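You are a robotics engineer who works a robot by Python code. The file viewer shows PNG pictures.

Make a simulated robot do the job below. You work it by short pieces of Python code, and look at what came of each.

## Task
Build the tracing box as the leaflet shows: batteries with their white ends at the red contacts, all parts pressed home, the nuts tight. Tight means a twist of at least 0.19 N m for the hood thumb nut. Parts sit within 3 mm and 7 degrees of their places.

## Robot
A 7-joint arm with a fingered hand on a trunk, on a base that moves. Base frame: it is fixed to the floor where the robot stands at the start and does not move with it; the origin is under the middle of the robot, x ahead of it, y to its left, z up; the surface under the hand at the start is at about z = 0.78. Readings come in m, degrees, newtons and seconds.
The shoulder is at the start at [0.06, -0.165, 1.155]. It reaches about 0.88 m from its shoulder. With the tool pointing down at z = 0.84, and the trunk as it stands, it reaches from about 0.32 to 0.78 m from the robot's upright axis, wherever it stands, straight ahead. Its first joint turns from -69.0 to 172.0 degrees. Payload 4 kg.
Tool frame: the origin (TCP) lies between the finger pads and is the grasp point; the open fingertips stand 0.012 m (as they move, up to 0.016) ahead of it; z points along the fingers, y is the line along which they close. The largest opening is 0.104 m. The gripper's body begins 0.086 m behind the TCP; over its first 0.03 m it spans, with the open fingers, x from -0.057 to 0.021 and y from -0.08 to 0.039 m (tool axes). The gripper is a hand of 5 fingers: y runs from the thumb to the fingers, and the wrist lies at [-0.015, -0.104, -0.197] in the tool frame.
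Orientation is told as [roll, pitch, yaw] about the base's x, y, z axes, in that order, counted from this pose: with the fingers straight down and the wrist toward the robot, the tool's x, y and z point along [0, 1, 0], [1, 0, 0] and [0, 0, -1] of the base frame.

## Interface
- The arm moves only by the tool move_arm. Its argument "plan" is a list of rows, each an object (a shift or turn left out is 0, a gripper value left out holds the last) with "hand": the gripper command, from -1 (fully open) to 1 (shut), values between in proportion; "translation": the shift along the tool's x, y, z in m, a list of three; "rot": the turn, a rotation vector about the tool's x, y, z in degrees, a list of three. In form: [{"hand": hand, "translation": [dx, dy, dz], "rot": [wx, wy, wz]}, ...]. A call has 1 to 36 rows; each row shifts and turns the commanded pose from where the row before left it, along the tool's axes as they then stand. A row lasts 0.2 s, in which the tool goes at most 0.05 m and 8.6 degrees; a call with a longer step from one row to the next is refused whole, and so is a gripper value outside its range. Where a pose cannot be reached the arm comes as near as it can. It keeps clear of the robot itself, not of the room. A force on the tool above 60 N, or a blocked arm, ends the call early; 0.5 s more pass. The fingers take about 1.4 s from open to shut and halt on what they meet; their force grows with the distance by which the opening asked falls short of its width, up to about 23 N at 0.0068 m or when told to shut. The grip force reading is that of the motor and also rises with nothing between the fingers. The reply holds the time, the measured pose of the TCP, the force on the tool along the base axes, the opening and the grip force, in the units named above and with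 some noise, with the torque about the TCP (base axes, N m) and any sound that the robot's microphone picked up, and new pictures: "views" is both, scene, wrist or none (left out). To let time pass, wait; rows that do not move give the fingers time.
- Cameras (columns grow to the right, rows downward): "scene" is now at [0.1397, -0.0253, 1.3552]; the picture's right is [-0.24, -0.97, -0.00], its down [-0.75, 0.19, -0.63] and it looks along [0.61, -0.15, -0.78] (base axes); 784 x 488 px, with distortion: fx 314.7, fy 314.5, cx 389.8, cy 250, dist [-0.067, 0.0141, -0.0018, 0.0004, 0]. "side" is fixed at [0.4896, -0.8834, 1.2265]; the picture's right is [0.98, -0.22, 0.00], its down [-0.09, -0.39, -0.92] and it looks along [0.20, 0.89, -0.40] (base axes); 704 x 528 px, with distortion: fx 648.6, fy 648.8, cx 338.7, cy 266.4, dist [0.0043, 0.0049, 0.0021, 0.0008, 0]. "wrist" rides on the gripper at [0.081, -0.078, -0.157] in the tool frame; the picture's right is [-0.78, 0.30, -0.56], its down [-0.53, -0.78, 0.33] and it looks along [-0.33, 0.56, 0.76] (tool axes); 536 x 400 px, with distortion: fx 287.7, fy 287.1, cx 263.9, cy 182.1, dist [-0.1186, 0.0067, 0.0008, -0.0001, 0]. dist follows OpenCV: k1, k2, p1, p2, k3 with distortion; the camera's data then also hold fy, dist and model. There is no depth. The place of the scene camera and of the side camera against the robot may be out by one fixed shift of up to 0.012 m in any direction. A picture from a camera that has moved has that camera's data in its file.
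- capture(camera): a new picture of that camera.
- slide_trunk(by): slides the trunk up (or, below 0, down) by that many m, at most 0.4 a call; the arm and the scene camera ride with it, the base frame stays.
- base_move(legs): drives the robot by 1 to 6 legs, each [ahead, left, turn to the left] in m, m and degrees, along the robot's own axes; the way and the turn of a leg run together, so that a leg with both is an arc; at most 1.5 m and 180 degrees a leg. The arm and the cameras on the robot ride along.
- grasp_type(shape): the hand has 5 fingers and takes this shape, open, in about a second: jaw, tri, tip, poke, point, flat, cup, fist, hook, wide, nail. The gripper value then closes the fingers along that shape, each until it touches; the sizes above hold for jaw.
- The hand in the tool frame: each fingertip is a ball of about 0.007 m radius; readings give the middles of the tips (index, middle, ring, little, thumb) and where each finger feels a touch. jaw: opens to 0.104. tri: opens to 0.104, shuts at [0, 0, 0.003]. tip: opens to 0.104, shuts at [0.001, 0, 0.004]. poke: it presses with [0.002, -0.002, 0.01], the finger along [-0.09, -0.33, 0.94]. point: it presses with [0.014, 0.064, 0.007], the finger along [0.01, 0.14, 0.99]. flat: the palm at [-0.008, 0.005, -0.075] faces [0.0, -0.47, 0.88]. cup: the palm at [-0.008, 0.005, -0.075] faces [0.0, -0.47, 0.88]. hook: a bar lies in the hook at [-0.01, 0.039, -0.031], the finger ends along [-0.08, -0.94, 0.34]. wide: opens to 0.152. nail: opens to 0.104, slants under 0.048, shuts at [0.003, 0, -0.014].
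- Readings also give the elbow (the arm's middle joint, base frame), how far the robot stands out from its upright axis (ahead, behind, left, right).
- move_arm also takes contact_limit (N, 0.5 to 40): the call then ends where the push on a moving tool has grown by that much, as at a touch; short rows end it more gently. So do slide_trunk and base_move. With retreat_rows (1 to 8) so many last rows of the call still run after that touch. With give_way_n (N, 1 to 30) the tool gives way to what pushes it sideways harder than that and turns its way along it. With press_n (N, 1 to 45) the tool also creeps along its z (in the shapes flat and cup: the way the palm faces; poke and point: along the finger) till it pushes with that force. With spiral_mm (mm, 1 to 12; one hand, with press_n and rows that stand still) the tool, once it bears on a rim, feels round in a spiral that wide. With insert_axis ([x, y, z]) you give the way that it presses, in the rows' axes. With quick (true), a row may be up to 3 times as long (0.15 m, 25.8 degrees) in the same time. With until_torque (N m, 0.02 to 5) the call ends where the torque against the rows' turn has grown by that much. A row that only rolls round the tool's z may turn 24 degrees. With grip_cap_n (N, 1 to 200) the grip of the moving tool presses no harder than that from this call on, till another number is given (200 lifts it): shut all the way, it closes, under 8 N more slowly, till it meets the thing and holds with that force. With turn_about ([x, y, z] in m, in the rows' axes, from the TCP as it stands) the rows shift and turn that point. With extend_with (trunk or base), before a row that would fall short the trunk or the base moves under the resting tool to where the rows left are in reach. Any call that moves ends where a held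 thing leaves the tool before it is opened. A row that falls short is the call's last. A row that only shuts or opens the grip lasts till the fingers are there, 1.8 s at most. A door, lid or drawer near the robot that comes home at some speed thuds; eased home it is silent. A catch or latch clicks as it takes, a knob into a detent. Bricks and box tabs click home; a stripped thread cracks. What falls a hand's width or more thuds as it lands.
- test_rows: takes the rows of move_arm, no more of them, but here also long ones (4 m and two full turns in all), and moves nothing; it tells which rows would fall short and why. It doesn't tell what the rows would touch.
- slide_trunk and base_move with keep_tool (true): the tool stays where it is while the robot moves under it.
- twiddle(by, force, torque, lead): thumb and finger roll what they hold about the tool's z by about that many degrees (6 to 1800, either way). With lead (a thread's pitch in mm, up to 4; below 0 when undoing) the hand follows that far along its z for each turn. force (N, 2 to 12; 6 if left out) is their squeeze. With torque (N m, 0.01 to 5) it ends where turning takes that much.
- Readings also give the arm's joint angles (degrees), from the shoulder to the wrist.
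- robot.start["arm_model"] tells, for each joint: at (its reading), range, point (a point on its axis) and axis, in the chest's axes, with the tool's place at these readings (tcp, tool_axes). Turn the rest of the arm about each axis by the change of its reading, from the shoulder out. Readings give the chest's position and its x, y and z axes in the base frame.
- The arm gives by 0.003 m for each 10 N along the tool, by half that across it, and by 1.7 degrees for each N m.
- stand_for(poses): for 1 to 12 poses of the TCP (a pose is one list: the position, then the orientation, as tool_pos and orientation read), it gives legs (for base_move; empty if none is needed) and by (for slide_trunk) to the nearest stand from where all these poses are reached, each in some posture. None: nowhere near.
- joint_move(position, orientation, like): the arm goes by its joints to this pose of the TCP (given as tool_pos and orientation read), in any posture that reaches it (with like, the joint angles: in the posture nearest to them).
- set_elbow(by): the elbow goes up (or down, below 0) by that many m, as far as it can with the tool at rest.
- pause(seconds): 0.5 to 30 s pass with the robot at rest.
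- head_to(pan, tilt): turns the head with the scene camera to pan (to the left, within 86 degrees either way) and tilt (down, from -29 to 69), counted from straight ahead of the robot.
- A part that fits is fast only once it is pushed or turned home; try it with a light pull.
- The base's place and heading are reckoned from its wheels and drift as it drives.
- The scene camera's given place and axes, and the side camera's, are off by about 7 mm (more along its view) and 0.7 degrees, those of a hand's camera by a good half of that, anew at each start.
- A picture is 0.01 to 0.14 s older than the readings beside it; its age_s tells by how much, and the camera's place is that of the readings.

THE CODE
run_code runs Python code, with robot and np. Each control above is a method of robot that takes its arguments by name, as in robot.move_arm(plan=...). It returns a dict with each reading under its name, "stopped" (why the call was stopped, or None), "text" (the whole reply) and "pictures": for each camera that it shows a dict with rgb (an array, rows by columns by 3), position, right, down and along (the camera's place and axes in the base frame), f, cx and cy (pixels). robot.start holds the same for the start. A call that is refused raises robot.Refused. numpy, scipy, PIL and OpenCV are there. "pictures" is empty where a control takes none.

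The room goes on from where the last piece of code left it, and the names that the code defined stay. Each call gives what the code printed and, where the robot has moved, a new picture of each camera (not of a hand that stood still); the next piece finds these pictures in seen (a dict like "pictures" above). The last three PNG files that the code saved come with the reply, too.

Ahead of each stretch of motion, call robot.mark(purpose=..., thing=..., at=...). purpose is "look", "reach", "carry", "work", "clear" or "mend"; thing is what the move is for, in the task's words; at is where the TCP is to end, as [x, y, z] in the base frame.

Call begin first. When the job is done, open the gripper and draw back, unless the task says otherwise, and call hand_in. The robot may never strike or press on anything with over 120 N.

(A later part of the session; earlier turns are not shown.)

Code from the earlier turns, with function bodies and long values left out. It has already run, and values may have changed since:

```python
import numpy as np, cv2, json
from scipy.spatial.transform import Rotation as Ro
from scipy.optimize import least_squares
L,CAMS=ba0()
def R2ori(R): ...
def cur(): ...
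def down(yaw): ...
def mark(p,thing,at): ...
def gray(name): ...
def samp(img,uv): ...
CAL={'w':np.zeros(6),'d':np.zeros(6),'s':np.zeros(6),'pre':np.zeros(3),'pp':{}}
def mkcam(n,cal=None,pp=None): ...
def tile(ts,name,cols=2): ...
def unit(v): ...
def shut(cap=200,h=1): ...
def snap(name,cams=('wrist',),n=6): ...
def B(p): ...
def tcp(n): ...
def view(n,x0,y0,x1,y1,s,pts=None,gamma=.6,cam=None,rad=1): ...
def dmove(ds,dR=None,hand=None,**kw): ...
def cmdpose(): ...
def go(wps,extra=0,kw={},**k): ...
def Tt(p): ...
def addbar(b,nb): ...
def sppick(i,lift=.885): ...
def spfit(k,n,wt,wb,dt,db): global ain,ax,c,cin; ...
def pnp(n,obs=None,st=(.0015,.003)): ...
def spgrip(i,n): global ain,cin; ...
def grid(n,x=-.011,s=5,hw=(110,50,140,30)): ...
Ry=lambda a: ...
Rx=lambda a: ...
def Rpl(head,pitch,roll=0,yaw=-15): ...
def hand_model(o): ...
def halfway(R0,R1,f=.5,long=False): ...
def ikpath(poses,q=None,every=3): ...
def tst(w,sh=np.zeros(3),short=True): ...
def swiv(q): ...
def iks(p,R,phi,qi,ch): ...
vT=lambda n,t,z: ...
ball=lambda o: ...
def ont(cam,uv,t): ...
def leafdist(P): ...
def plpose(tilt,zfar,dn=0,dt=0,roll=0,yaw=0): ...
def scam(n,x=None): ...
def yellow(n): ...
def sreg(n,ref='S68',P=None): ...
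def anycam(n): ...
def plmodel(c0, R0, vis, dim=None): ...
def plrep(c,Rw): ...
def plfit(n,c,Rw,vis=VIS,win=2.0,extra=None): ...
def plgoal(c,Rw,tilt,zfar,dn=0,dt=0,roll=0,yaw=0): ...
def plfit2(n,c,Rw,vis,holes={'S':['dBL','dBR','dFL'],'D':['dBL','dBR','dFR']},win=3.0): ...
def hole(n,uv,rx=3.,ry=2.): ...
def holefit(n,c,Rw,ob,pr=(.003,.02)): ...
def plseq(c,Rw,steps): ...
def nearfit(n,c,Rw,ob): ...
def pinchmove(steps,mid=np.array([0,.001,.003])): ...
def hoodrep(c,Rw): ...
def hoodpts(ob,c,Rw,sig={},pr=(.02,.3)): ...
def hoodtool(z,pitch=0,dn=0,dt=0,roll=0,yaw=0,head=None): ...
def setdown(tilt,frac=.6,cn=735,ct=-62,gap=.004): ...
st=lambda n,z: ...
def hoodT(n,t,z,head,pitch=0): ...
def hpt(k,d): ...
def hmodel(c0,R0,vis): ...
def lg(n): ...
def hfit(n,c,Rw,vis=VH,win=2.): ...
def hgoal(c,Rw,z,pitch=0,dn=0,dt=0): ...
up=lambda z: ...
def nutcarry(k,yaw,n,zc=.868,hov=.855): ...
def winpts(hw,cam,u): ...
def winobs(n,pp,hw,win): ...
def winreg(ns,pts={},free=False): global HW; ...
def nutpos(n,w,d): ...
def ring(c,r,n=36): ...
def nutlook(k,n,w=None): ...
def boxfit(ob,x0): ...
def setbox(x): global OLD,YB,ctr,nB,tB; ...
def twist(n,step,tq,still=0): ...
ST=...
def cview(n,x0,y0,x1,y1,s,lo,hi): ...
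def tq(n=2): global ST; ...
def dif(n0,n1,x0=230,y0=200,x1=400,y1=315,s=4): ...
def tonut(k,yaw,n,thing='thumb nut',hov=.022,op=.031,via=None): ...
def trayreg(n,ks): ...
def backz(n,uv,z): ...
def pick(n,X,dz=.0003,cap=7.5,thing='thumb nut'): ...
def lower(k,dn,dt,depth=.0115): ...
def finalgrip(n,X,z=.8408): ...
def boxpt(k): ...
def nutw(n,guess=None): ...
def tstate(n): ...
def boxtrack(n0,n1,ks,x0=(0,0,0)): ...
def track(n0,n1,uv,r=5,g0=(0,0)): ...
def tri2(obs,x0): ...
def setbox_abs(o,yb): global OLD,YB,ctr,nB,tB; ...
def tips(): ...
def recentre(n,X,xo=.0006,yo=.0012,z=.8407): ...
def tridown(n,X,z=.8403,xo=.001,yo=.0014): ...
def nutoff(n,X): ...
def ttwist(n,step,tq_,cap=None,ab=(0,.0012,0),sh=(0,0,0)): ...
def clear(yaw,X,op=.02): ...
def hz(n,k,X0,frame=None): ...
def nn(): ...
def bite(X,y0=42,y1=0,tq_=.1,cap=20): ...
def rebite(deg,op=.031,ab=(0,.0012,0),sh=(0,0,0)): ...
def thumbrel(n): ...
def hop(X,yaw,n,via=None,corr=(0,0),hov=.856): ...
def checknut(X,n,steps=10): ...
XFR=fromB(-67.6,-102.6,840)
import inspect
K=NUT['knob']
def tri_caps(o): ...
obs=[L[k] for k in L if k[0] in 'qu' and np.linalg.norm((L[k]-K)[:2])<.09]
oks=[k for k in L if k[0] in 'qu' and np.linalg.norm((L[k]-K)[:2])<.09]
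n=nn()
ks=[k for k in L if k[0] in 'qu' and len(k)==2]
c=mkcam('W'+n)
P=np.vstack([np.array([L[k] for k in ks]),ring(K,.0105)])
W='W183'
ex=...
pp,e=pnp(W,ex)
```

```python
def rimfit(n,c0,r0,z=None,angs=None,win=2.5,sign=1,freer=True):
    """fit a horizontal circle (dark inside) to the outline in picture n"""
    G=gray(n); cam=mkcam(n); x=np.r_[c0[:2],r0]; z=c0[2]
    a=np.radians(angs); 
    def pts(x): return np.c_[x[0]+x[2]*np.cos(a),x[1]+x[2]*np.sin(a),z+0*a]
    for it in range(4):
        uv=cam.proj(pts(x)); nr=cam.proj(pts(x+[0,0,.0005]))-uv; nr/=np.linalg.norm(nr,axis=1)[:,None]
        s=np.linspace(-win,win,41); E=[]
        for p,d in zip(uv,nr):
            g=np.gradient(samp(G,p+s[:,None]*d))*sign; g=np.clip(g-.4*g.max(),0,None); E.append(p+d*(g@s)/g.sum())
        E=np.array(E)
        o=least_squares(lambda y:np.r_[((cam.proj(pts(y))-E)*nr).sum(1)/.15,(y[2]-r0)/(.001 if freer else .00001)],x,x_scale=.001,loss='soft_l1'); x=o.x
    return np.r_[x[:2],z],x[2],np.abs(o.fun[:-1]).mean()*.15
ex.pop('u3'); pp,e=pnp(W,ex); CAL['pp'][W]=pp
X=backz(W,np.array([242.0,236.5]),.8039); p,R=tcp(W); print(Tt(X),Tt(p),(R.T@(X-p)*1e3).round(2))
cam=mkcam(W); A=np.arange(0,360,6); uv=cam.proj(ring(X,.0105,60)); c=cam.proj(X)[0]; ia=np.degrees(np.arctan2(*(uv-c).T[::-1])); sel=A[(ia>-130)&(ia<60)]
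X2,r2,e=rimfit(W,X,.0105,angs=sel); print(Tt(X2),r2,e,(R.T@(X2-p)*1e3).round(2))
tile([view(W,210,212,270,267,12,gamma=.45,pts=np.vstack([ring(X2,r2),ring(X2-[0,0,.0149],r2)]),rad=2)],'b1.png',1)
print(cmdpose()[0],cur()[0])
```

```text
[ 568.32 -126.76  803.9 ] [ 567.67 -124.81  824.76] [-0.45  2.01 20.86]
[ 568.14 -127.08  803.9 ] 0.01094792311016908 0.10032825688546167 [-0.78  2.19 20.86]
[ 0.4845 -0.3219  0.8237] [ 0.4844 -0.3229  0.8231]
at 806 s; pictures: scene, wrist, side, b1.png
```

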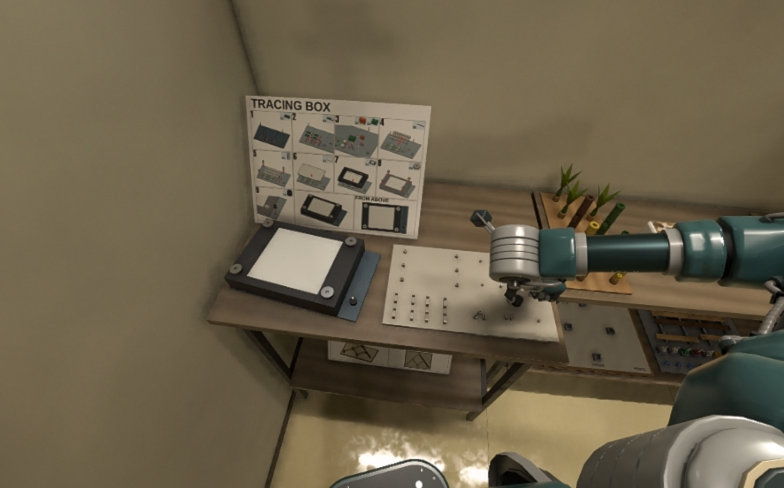

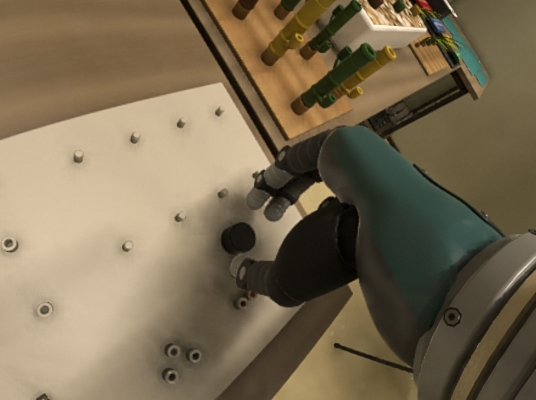

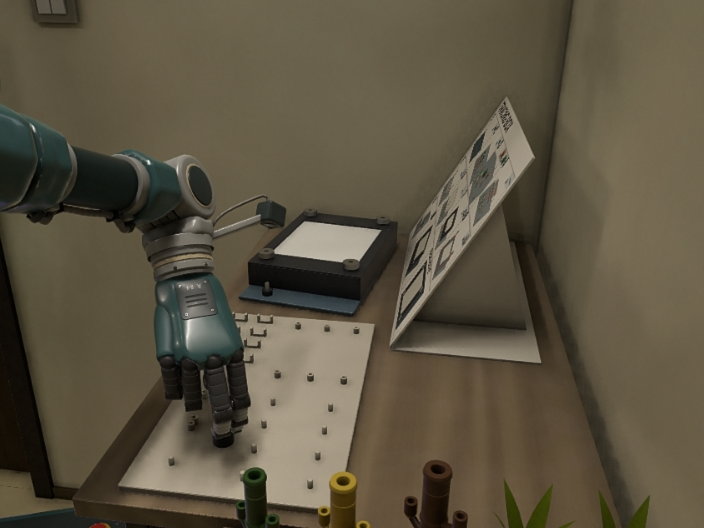

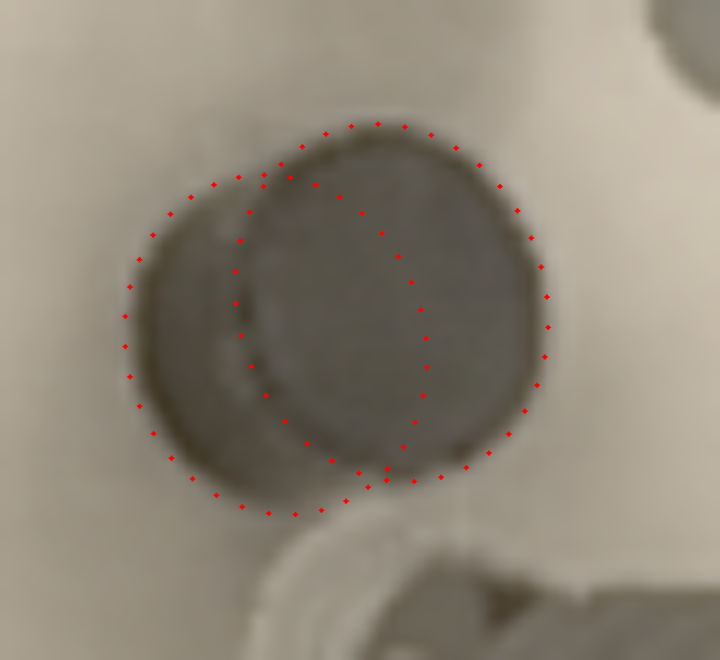

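```python
p,R=tcp('W183'); d=R@np.array([-.0009,.0013,.0220]); d[2]=-.0222
mark('reach','knob',np.r_[K[:2],.8025])
dmove([d*[.6,.6,.3],d*[.4,.4,.35],d*[0,0,.25],d*[0,0,.1]],contact_limit=3)
if not ST['stopped']:
    n=nn(); snap(n,('wrist',)); W='W'+n; print(n)
    CAL['pp'][W]=CAL['pp']['W183'].copy()
    c=mkcam(W); ex={k:hole(W,c.proj(L[k])[0],2.8,2.8) for k in('u4','u5','u6','u7')}
    pp,e=pnp(W,ex); CAL['pp'][W]=pp; print((pp*1e3).round(1),e); p,R=tcp(W); print('knob in tool',(R.T@(X-p)*1e3).round(2))
    tile([view(W,215,190,305,290,9,gamma=.45,pts=np.vstack([ring(X,.0105),ring(X-[0,0,.0149],.0105)]),rad=1)],'b1.png',1)
```

```text
stopped=None | time_s=807.0 | tool_pos=[0.4833, -0.3246, 0.8014] | orientation=[-0.1, -0.1, -79.7] | wrist_force=[-1.2, 0.5, 0.2] | torque=[0.0, 0.02, 0.0] | opening=0.0317 | gripper_force=0.1
    joints allow a turn about the tool's z of : [240.0, -90.0]
    B [  37.81 -476.7   801.4 ] tips [0.0087, 0.0226, 0.0035] [-0.0004, -0.0238, 0.0032]
184
[ 0.2  2.6  0.7  1.3 -0.5  3.6] 0.19704925677224594
knob in tool [ 1.64  0.32 -1.77]
at 807 s; pictures: scene, wrist, side, b1.png
```

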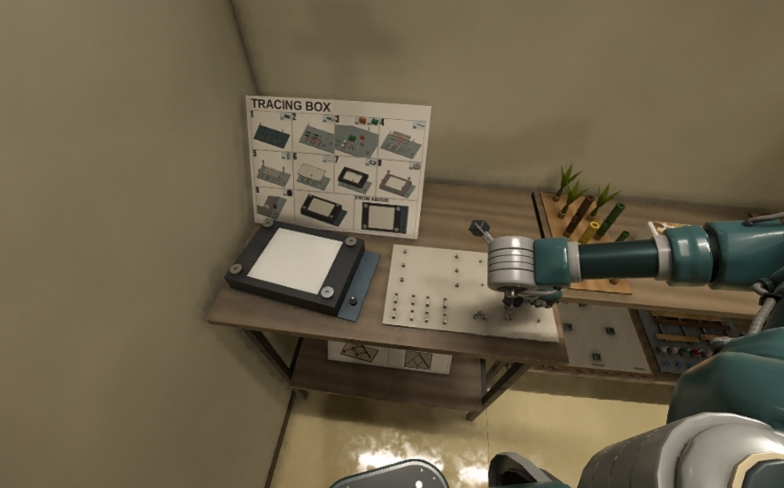

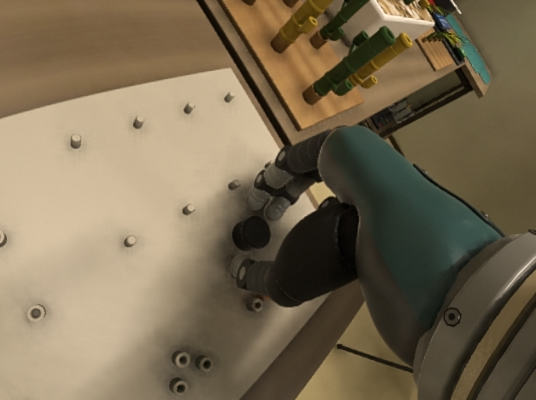

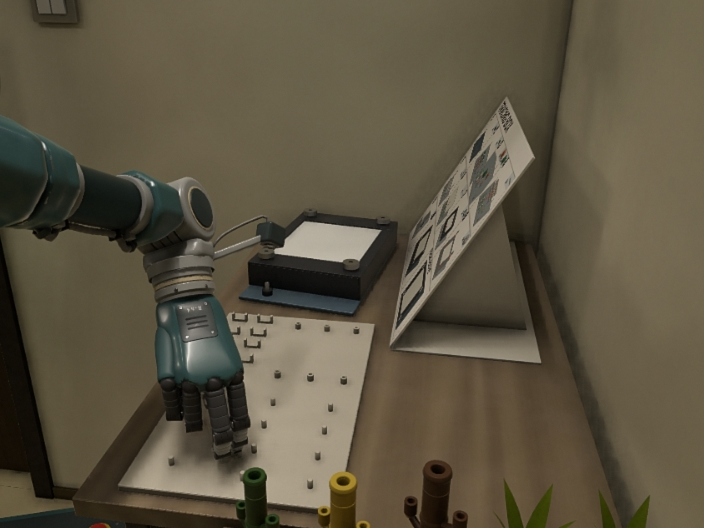

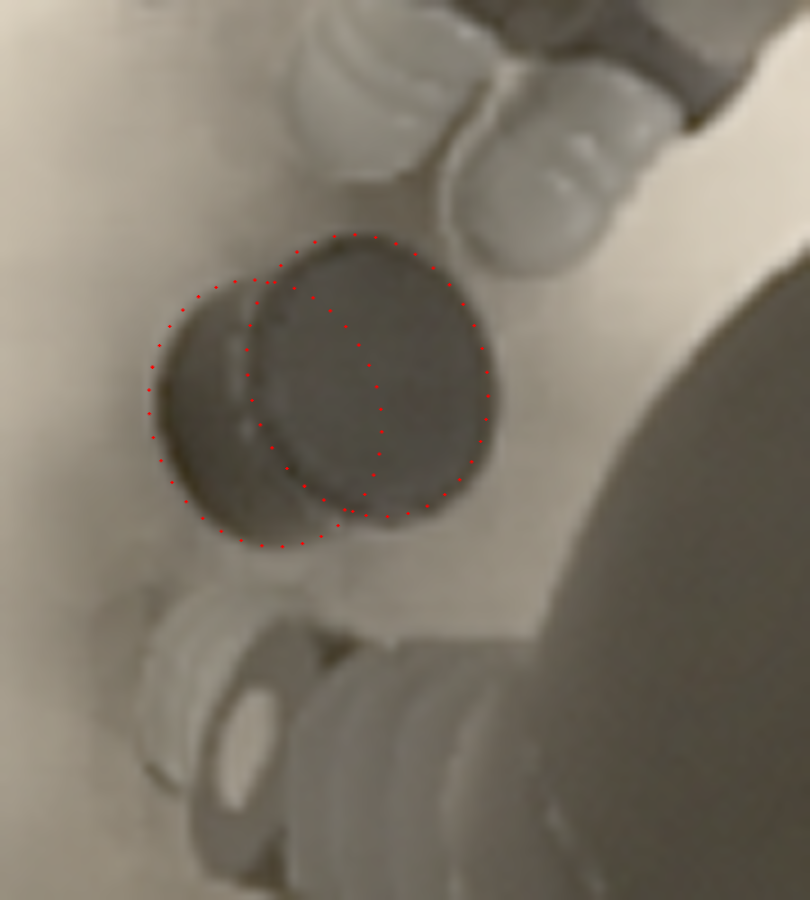

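```python
shut(10); tips()
n=nn(); snap(n,('wrist',)); W='W'+n; print(n)
CAL['pp'][W]=CAL['pp']['W184'].copy()
c=mkcam(W); ex={k:hole(W,c.proj(L[k])[0],2.8,2.8) for k in('u4','u5','u6','u7')}
pp,e=pnp(W,ex); CAL['pp'][W]=pp; print((pp*1e3).round(1),e); p,R=tcp(W); print('knob in tool',(R.T@(X-p)*1e3).round(2))
tile([view(W,215,190,305,290,9,gamma=.45,pts=np.vstack([ring(X,.0105),ring(X-[0,0,.0149],.0105)]),rad=1)],'b1.png',1)
if ST['opening']>.012:
    mark('carry','knob',L['shaft']+[0,0,.005])
    dmove([[0,0,.003],[0,0,.005],[0,0,.006],[0,0,.006]],contact_limit=8); tips()
```

```text
stopped=None | time_s=808.5 | tool_pos=[0.4835, -0.3246, 0.8017] | orientation=[0.0, -0.1, -79.8] | wrist_force=[0.7, -0.4, 0.2] | torque=[0.0, -0.03, -0.03] | opening=0.0171 | gripper_force=10.2
    mean force : [-0.11, -0.33, -0.08]
    touch : [[0.0068, 0.0113, 0.0036], [-0.0061, 0.0099, 0.0026], None, None, [0.0007, -0.0088, 0.0029]]
    joints allow a turn about the tool's z of : [240.0, -90.0]
   tips [0.0086, 0.0162, 0.0042] [0.0006, -0.0148, 0.0016]
   tips [[0.0086, 0.0162, 0.0042], [-0.0092, 0.0143, 0.003], [0.0006, -0.0148, 0.0016]] touch [[0.0068, 0.0113, 0.0036], [-0.0061, 0.0099, 0.0026], [0.0007, -0.0088, 0.0029]]
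185
[-0.1  2.4  0.5  1.6 -0.5  3.6] 0.16634033479991217
knob in tool [ 1.77  0.18 -1.69]
stopped=None | time_s=809.8 | tool_pos=[0.4822, -0.3232, 0.8218] | orientation=[0.0, 0.0, -79.7] | wrist_force=[0.2, 0.3, -0.2] | torque=[0.03, -0.04, 0.0] | opening=0.0172 | gripper_force=10.0
    touch : [[0.0064, 0.0105, 0.0043], [-0.0049, 0.0099, 0.0026], None, None, [0.0016, -0.0091, 0.0028]]
    joints allow a turn about the tool's z of : [250.0, -90.0]
    B [  36.17 -476.02  821.8 ] tips [0.0086, 0.0162, 0.0042] [0.0006, -0.0148, 0.0016]
   tips [[0.0086, 0.0162, 0.0042], [-0.0092, 0.0143, 0.003], [0.0006, -0.0148, 0.0016]] touch [[0.0064, 0.0105, 0.0043], [-0.0049, 0.0099, 0.0026], [0.0016, -0.0091, 0.0028]]
at 810 s; pictures: scene, wrist, side, b1.png
```

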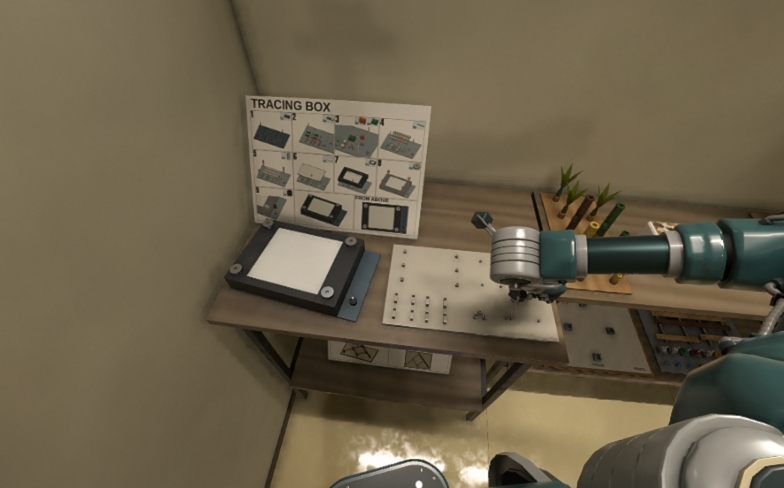

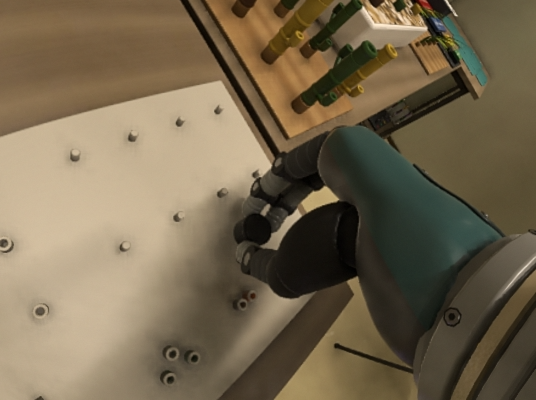

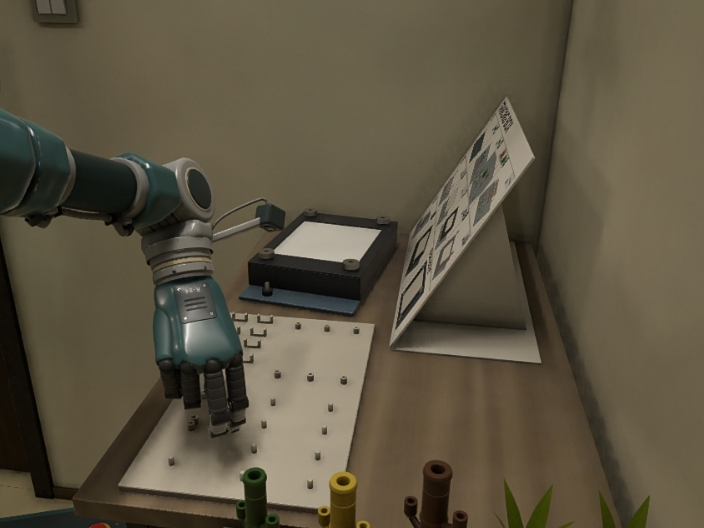

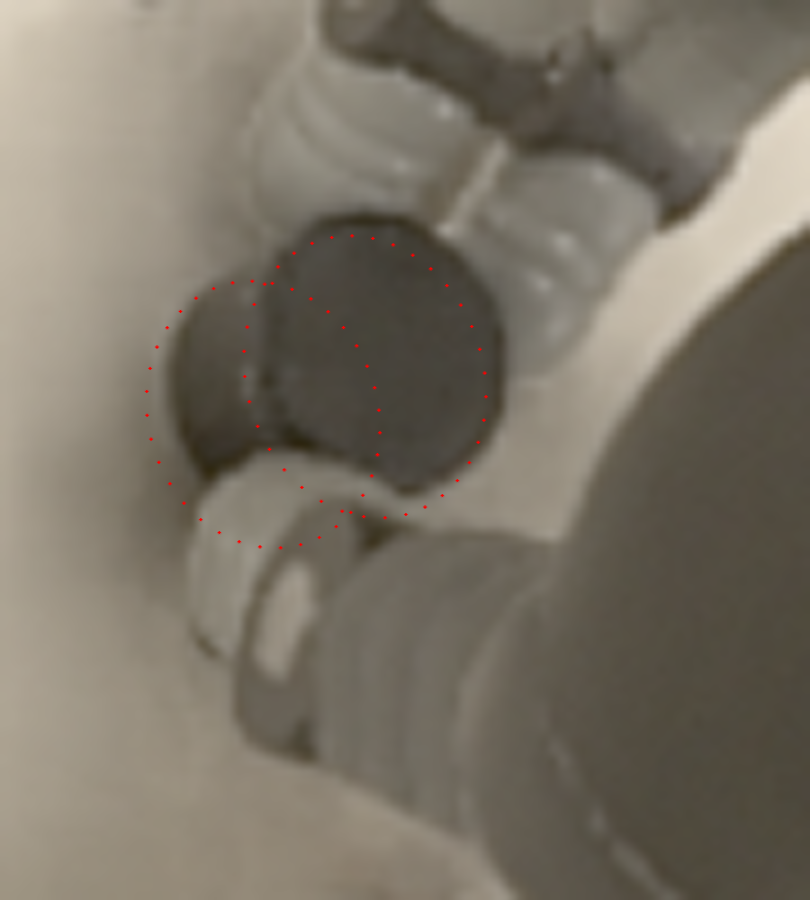

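```python
n=nn(); snap(n,('wrist','side')); W='W'+n; print(n)
def cyl_edges(n,x,win=2.5,top=(-135,60),bot=(140,215)):
    pass
def knobpts(n,x,pp=None):
    # x: top centre in tool (3), tilt about tool x,y (2), radius, height
    p,R=tcp(n); Q=R@Ro.from_rotvec([x[3],x[4],0]).as_matrix(); c=p+R@x[:3]; a=np.radians(np.arange(0,360,6))
    rg=np.c_[np.cos(a),np.sin(a),0*a]*x[5]
    return c+rg@Q.T, c+(rg+[0,0,x[6]])@Q.T
def knobfit(n,x0,top=(-140,60),bot=(135,235),win=3,fix=None,mid=None):
    G=gray(n)**2.2/255**1.2; cam=mkcam(n); x=np.array(x0,float)
    for it in range(4):
        T_,B_=knobpts(n,x); E=[];NR=[];ID=[]
        for j,(Pp,rg) in enumerate(((T_,top),(B_,bot))):
            if rg is None: continue
            uv=cam.proj(Pp); c=uv.mean(0); ia=(np.degrees(np.arctan2(*(uv-c).T[::-1]))-rg[0])%360
            tg=np.roll(uv,-1,0)-np.roll(uv,1,0); nr=np.c_[tg[:,1],-tg[:,0]]; nr/=np.linalg.norm(nr,axis=1)[:,None]; nr*=np.sign(((uv-c)*nr).sum(1))[:,None]
            s=np.linspace(-win,win,41)
            for i in np.where(ia<rg[1]-rg[0])[0]:
                g=np.gradient(samp(gray(n),uv[i]+s[:,None]*nr[i])); 
                if g.max()<.3: continue
                g=np.clip(g-.4*g.max(),0,None); E.append(uv[i]+nr[i]*(g@s)/g.sum()); NR.append(nr[i]); ID.append(j*60+i)
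        E=np.array(E);NR=np.array(NR)
        sg=np.array([.003,.003,.0003,.05,.05,.0005,.0005]) if fix is None else np.array(fix)
        o=least_squares(lambda y:np.r_[((cam.proj(np.vstack(knobpts(n,y))[ID])-E)*NR).sum(1)/.3,(y-x0)/sg],x,x_scale=sg,loss='soft_l1'); x=o.x; win=2
    print(n,'top',(x[:3]*1e3).round(2),'tilt',np.degrees(x[3:5]).round(1),'r,h',(x[5:]*1e3).round(2),'res',np.abs(o.fun[:-7]).mean().round(2)*.3,len(E))
    return x
k184=knobfit('W184',np.array([.0013,.0003,-.0017,0,0,.0107,.0145]),top=(-130,100),bot=(80,240),fix=[.003,.003,.0001,.002,.002,.001,.001])
k185=knobfit('W185',np.r_[.0012,.0018,k184[2:]],fix=[.003,.003,.0002,.05,.05,.0001,.0001],bot=(140,240))
k186=knobfit(W,k185,fix=[.003,.003,.0002,.05,.05,.0001,.0001],bot=(140,240))
tile([view(w,220,200,290,260,10,gamma=.45,pts=np.vstack(knobpts(w,k)),rad=1) for w,k in(('W184',k184),('W185',k185),(W,k186))]+[view('D'+n,190,400,260,460,10)],'b1.png',2)
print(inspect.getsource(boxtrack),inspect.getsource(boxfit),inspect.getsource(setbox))
```

```text
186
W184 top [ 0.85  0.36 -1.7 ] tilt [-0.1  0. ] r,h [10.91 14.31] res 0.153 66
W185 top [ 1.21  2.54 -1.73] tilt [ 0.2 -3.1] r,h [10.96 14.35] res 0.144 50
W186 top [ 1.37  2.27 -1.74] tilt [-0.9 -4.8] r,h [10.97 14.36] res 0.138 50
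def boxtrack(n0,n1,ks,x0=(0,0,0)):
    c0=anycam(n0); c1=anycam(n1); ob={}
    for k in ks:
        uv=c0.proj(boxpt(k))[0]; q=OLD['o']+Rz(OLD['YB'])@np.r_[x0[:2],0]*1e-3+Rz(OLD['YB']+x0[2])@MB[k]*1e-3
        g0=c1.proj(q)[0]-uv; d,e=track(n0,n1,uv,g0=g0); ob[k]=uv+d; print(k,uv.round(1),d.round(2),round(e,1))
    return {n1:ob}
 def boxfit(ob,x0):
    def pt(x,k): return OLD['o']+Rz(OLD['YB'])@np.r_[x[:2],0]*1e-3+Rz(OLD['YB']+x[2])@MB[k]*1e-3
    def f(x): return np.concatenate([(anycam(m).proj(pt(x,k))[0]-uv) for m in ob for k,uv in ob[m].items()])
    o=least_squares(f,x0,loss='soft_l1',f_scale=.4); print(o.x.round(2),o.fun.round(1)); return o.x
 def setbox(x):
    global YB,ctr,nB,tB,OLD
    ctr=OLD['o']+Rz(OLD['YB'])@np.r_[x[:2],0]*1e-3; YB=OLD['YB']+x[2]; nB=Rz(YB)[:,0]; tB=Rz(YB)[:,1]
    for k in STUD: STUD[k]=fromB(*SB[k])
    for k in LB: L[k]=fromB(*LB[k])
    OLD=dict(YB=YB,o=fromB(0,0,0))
at 810 s; pictures: b1.png
```

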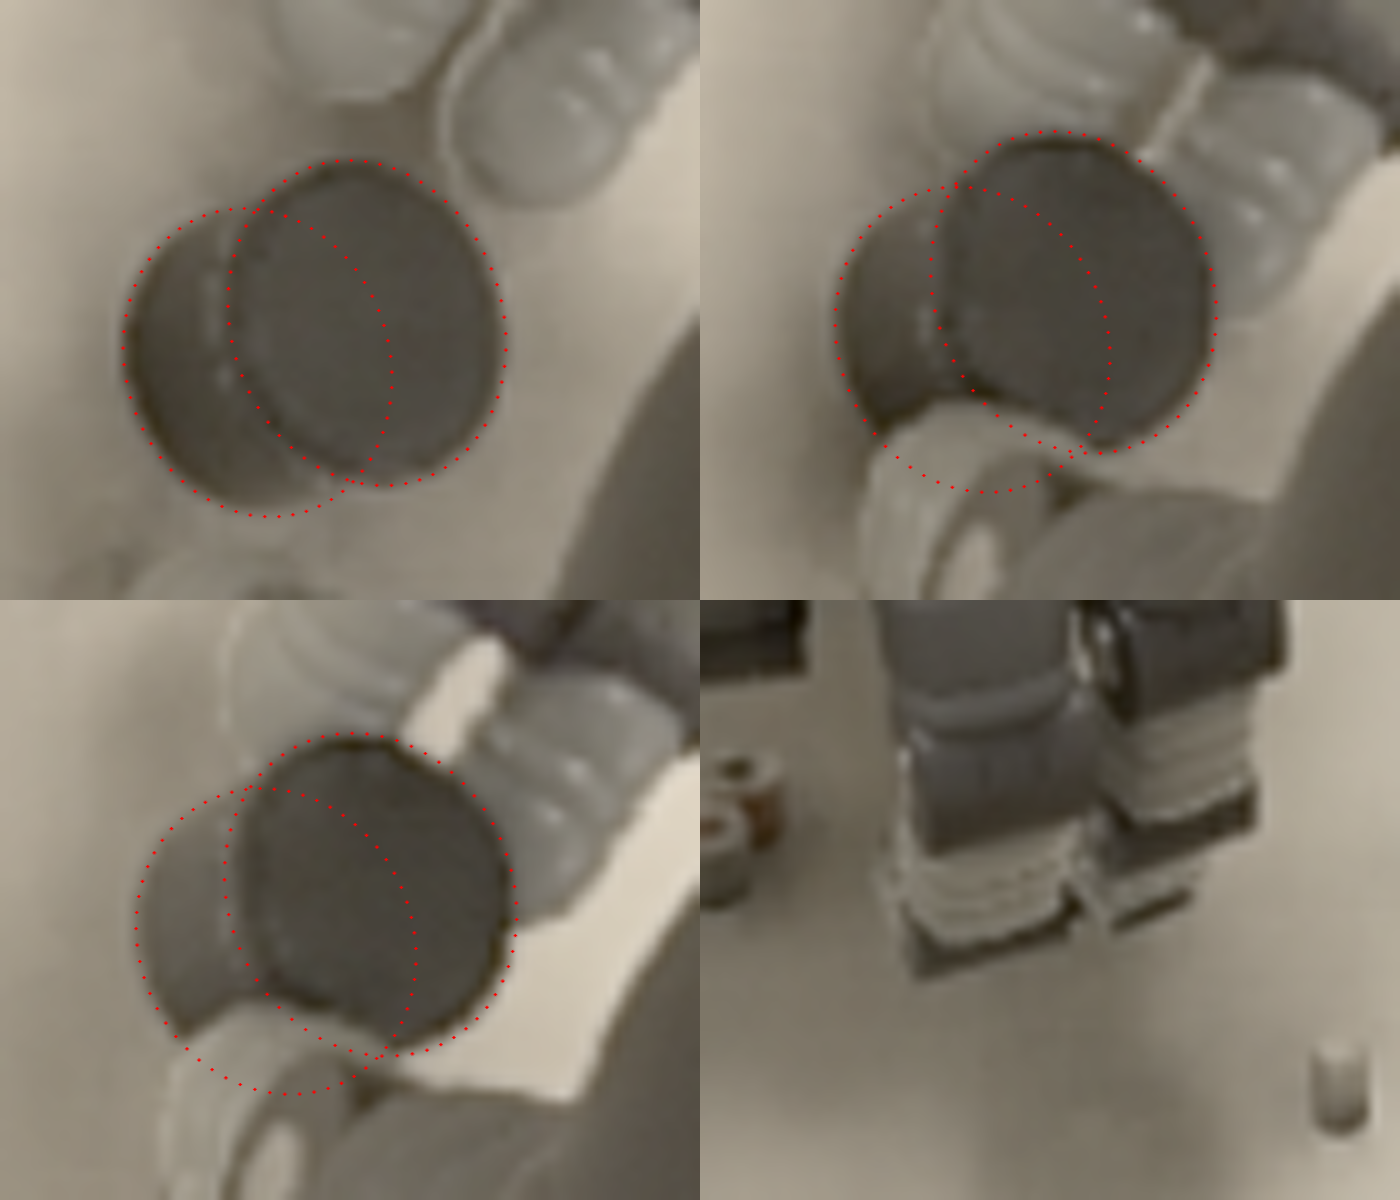

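```python
print(B(XFR))
KO=np.array([.0010,.0020,.0127])   # knob bottom centre in tool
Rb=down(-37); pc,Rc,_=cmdpose()
tg=L['shaft']+[0,0,.006]-Rb@KO
d=tg-pc; d[2]=0; u=unit(d)
mark('carry','knob',L['shaft']+[0,0,.004])
w=[(np.r_[(pc+u*.05)[:2],.848],halfway(Rc,Rb,.15)),(np.r_[(tg-u*.035)[:2],.842],Rb),(tg,Rb)]
go(w,extra=1,blend=.025,acc=.01,kw={'grip_cap_n':20}); tips()
n=nn(); snap(n,('wrist','side')); W='W'+n; print(n)
winreg([W]); p,R=tcp(W); print('tcp',B(p),R2ori(R))
S=L['shaft']; PS=np.vstack([ring(S,.003,12),ring(S-[0,0,.012],.0065,18)])
u_,v_=mkcam('D'+n).proj(S)[0].astype(int)
tile([view(W,205,200,285,270,10,gamma=.4,pts=PS),view(W,205,200,285,270,10,gamma=.4),view('D'+n,u_-30,v_-40,u_+30,v_+20,12,gamma=.5,pts=PS),view('D'+n,u_-30,v_-40,u_+30,v_+20,12,gamma=.5)],'b1.png',2)
```

```text
[ -67.6 -102.6  840. ]
stopped=None | time_s=813.4 | tool_pos=[0.5673, 0.0086, 0.8259] | orientation=[0.3, 0.3, -37.2] | wrist_force=[0.2, -0.9, -0.6] | torque=[-0.01, 0.02, 0.02] | opening=0.0152 | gripper_force=20.1
    touch : [[0.0073, 0.0118, 0.0024], [-0.0048, 0.0096, 0.0053], None, None, [0.0027, -0.0087, 0.0028]]
    joints allow a turn about the tool's z of : [250.0, -100.0]
    B [ -51.53 -144.89  825.9 ] q [88.0, 22.4, -111.2, 117.3, -128.1, 98.2, -43.0] elbow [0.4918, -0.2421, 1.1277]
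   tips [[0.0086, 0.0143, 0.0028], [-0.0093, 0.0128, 0.0035], [0.0009, -0.0146, 0.0029]] touch [[0.0073, 0.0118, 0.0024], [-0.0048, 0.0096, 0.0053], [0.0027, -0.0087, 0.0028]]
187
W187 n [12 12  0 24] res [-0.0, 0.03, None, 0.01] pp [-0.2 -0.4  0.4 -0.4 -0.4 -0.9] []
tcp [ -51.52 -145.36  826.32] [  0.2965   0.2661 -37.2532]
at 813 s; pictures: scene, wrist, side, b1.png
```

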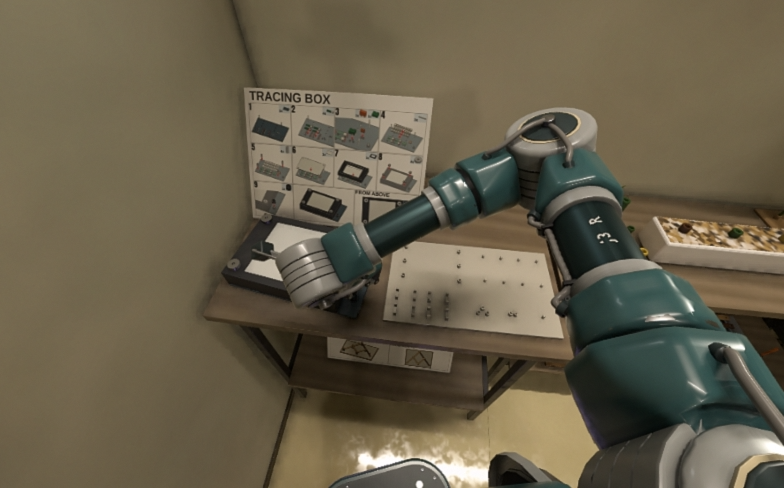

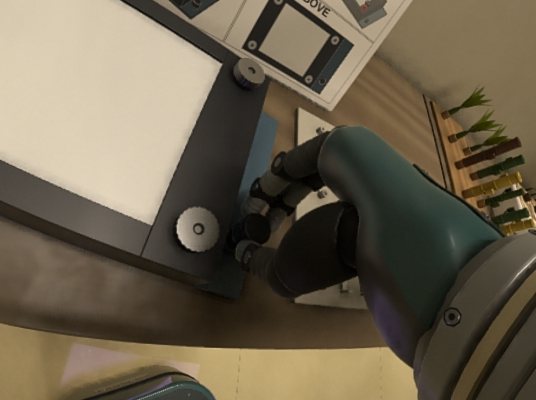

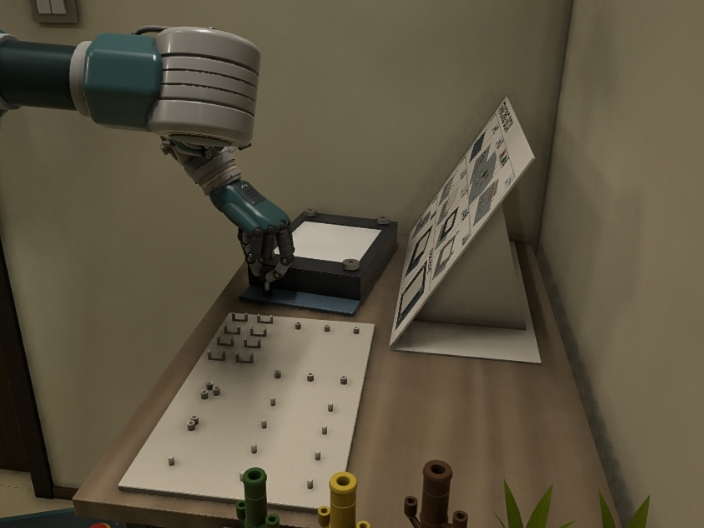

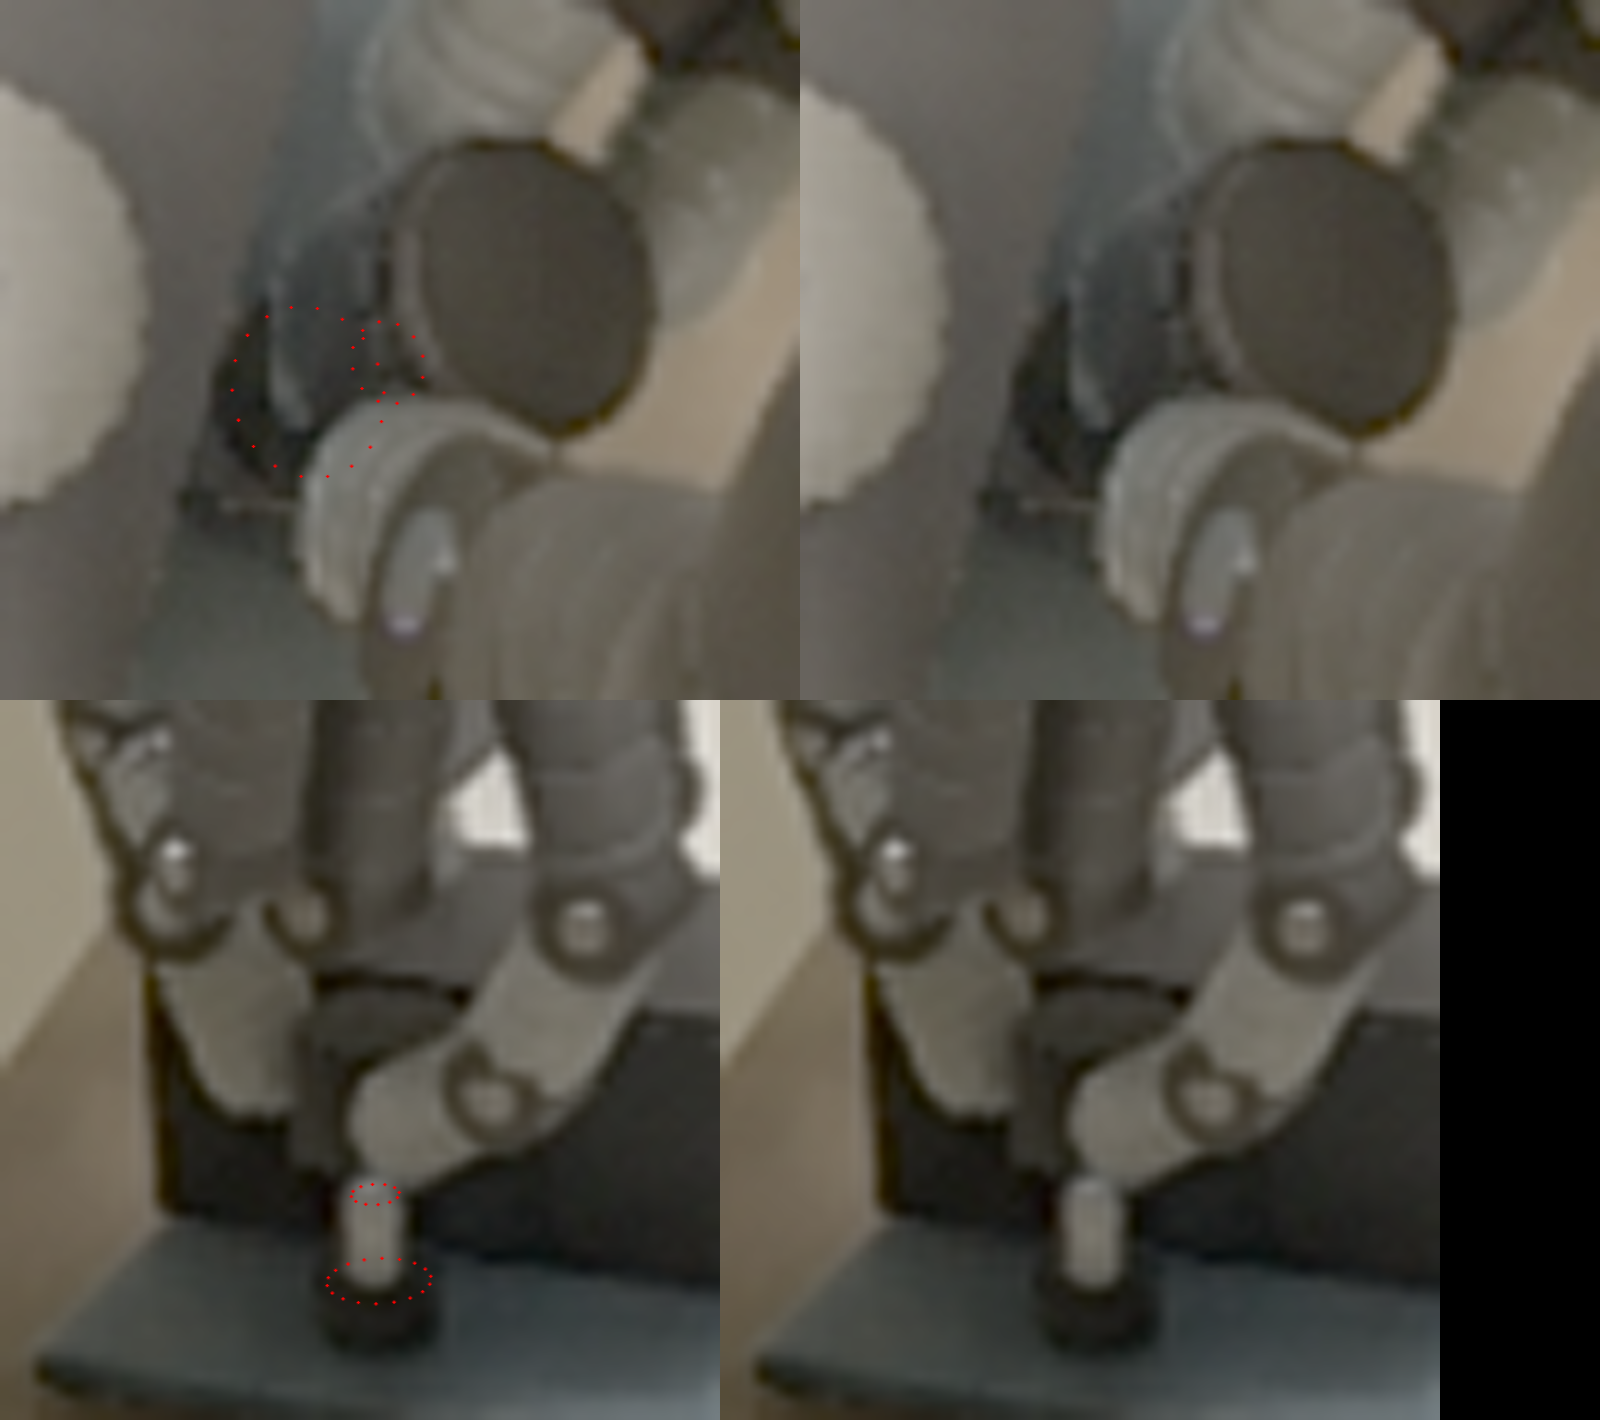

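```python
k187=knobfit('W187',k186.copy()*[1,1,1,0,0,1,1],top=(-100,70),bot=None,fix=[.003,.003,.0002,.002,.002,.0001,.0001])
p,R=tcp('W187'); Ktop=p+R@k187[:3]; print('knob top',B(Ktop),'shaft',B(S))
kk=k187.copy(); kk[5]=.0102
P=np.vstack(knobpts('W187',kk))
tile([view('W187',215,200,285,260,12,gamma=.4,pts=P),view('D187',u_-20,v_-25,u_+20,v_+18,20,gamma=.4,pts=np.vstack([P,PS])),view('D187',u_-20,v_-25,u_+20,v_+18,20,gamma=.4)],'b1.png',2)
print(cmdpose()[0],cur()[0])
```

```text
W187 top [ 1.09  2.73 -1.71] tilt [-0. -0.] r,h [10.65 14.36] res 0.153 27
knob top [ -48.66 -144.67  828.03] shaft [ -49.52 -145.79  807.52]
[0.5674 0.0072 0.8265] [0.5673 0.0086 0.8259]
at 813 s; pictures: scene, wrist, side, b1.png
```

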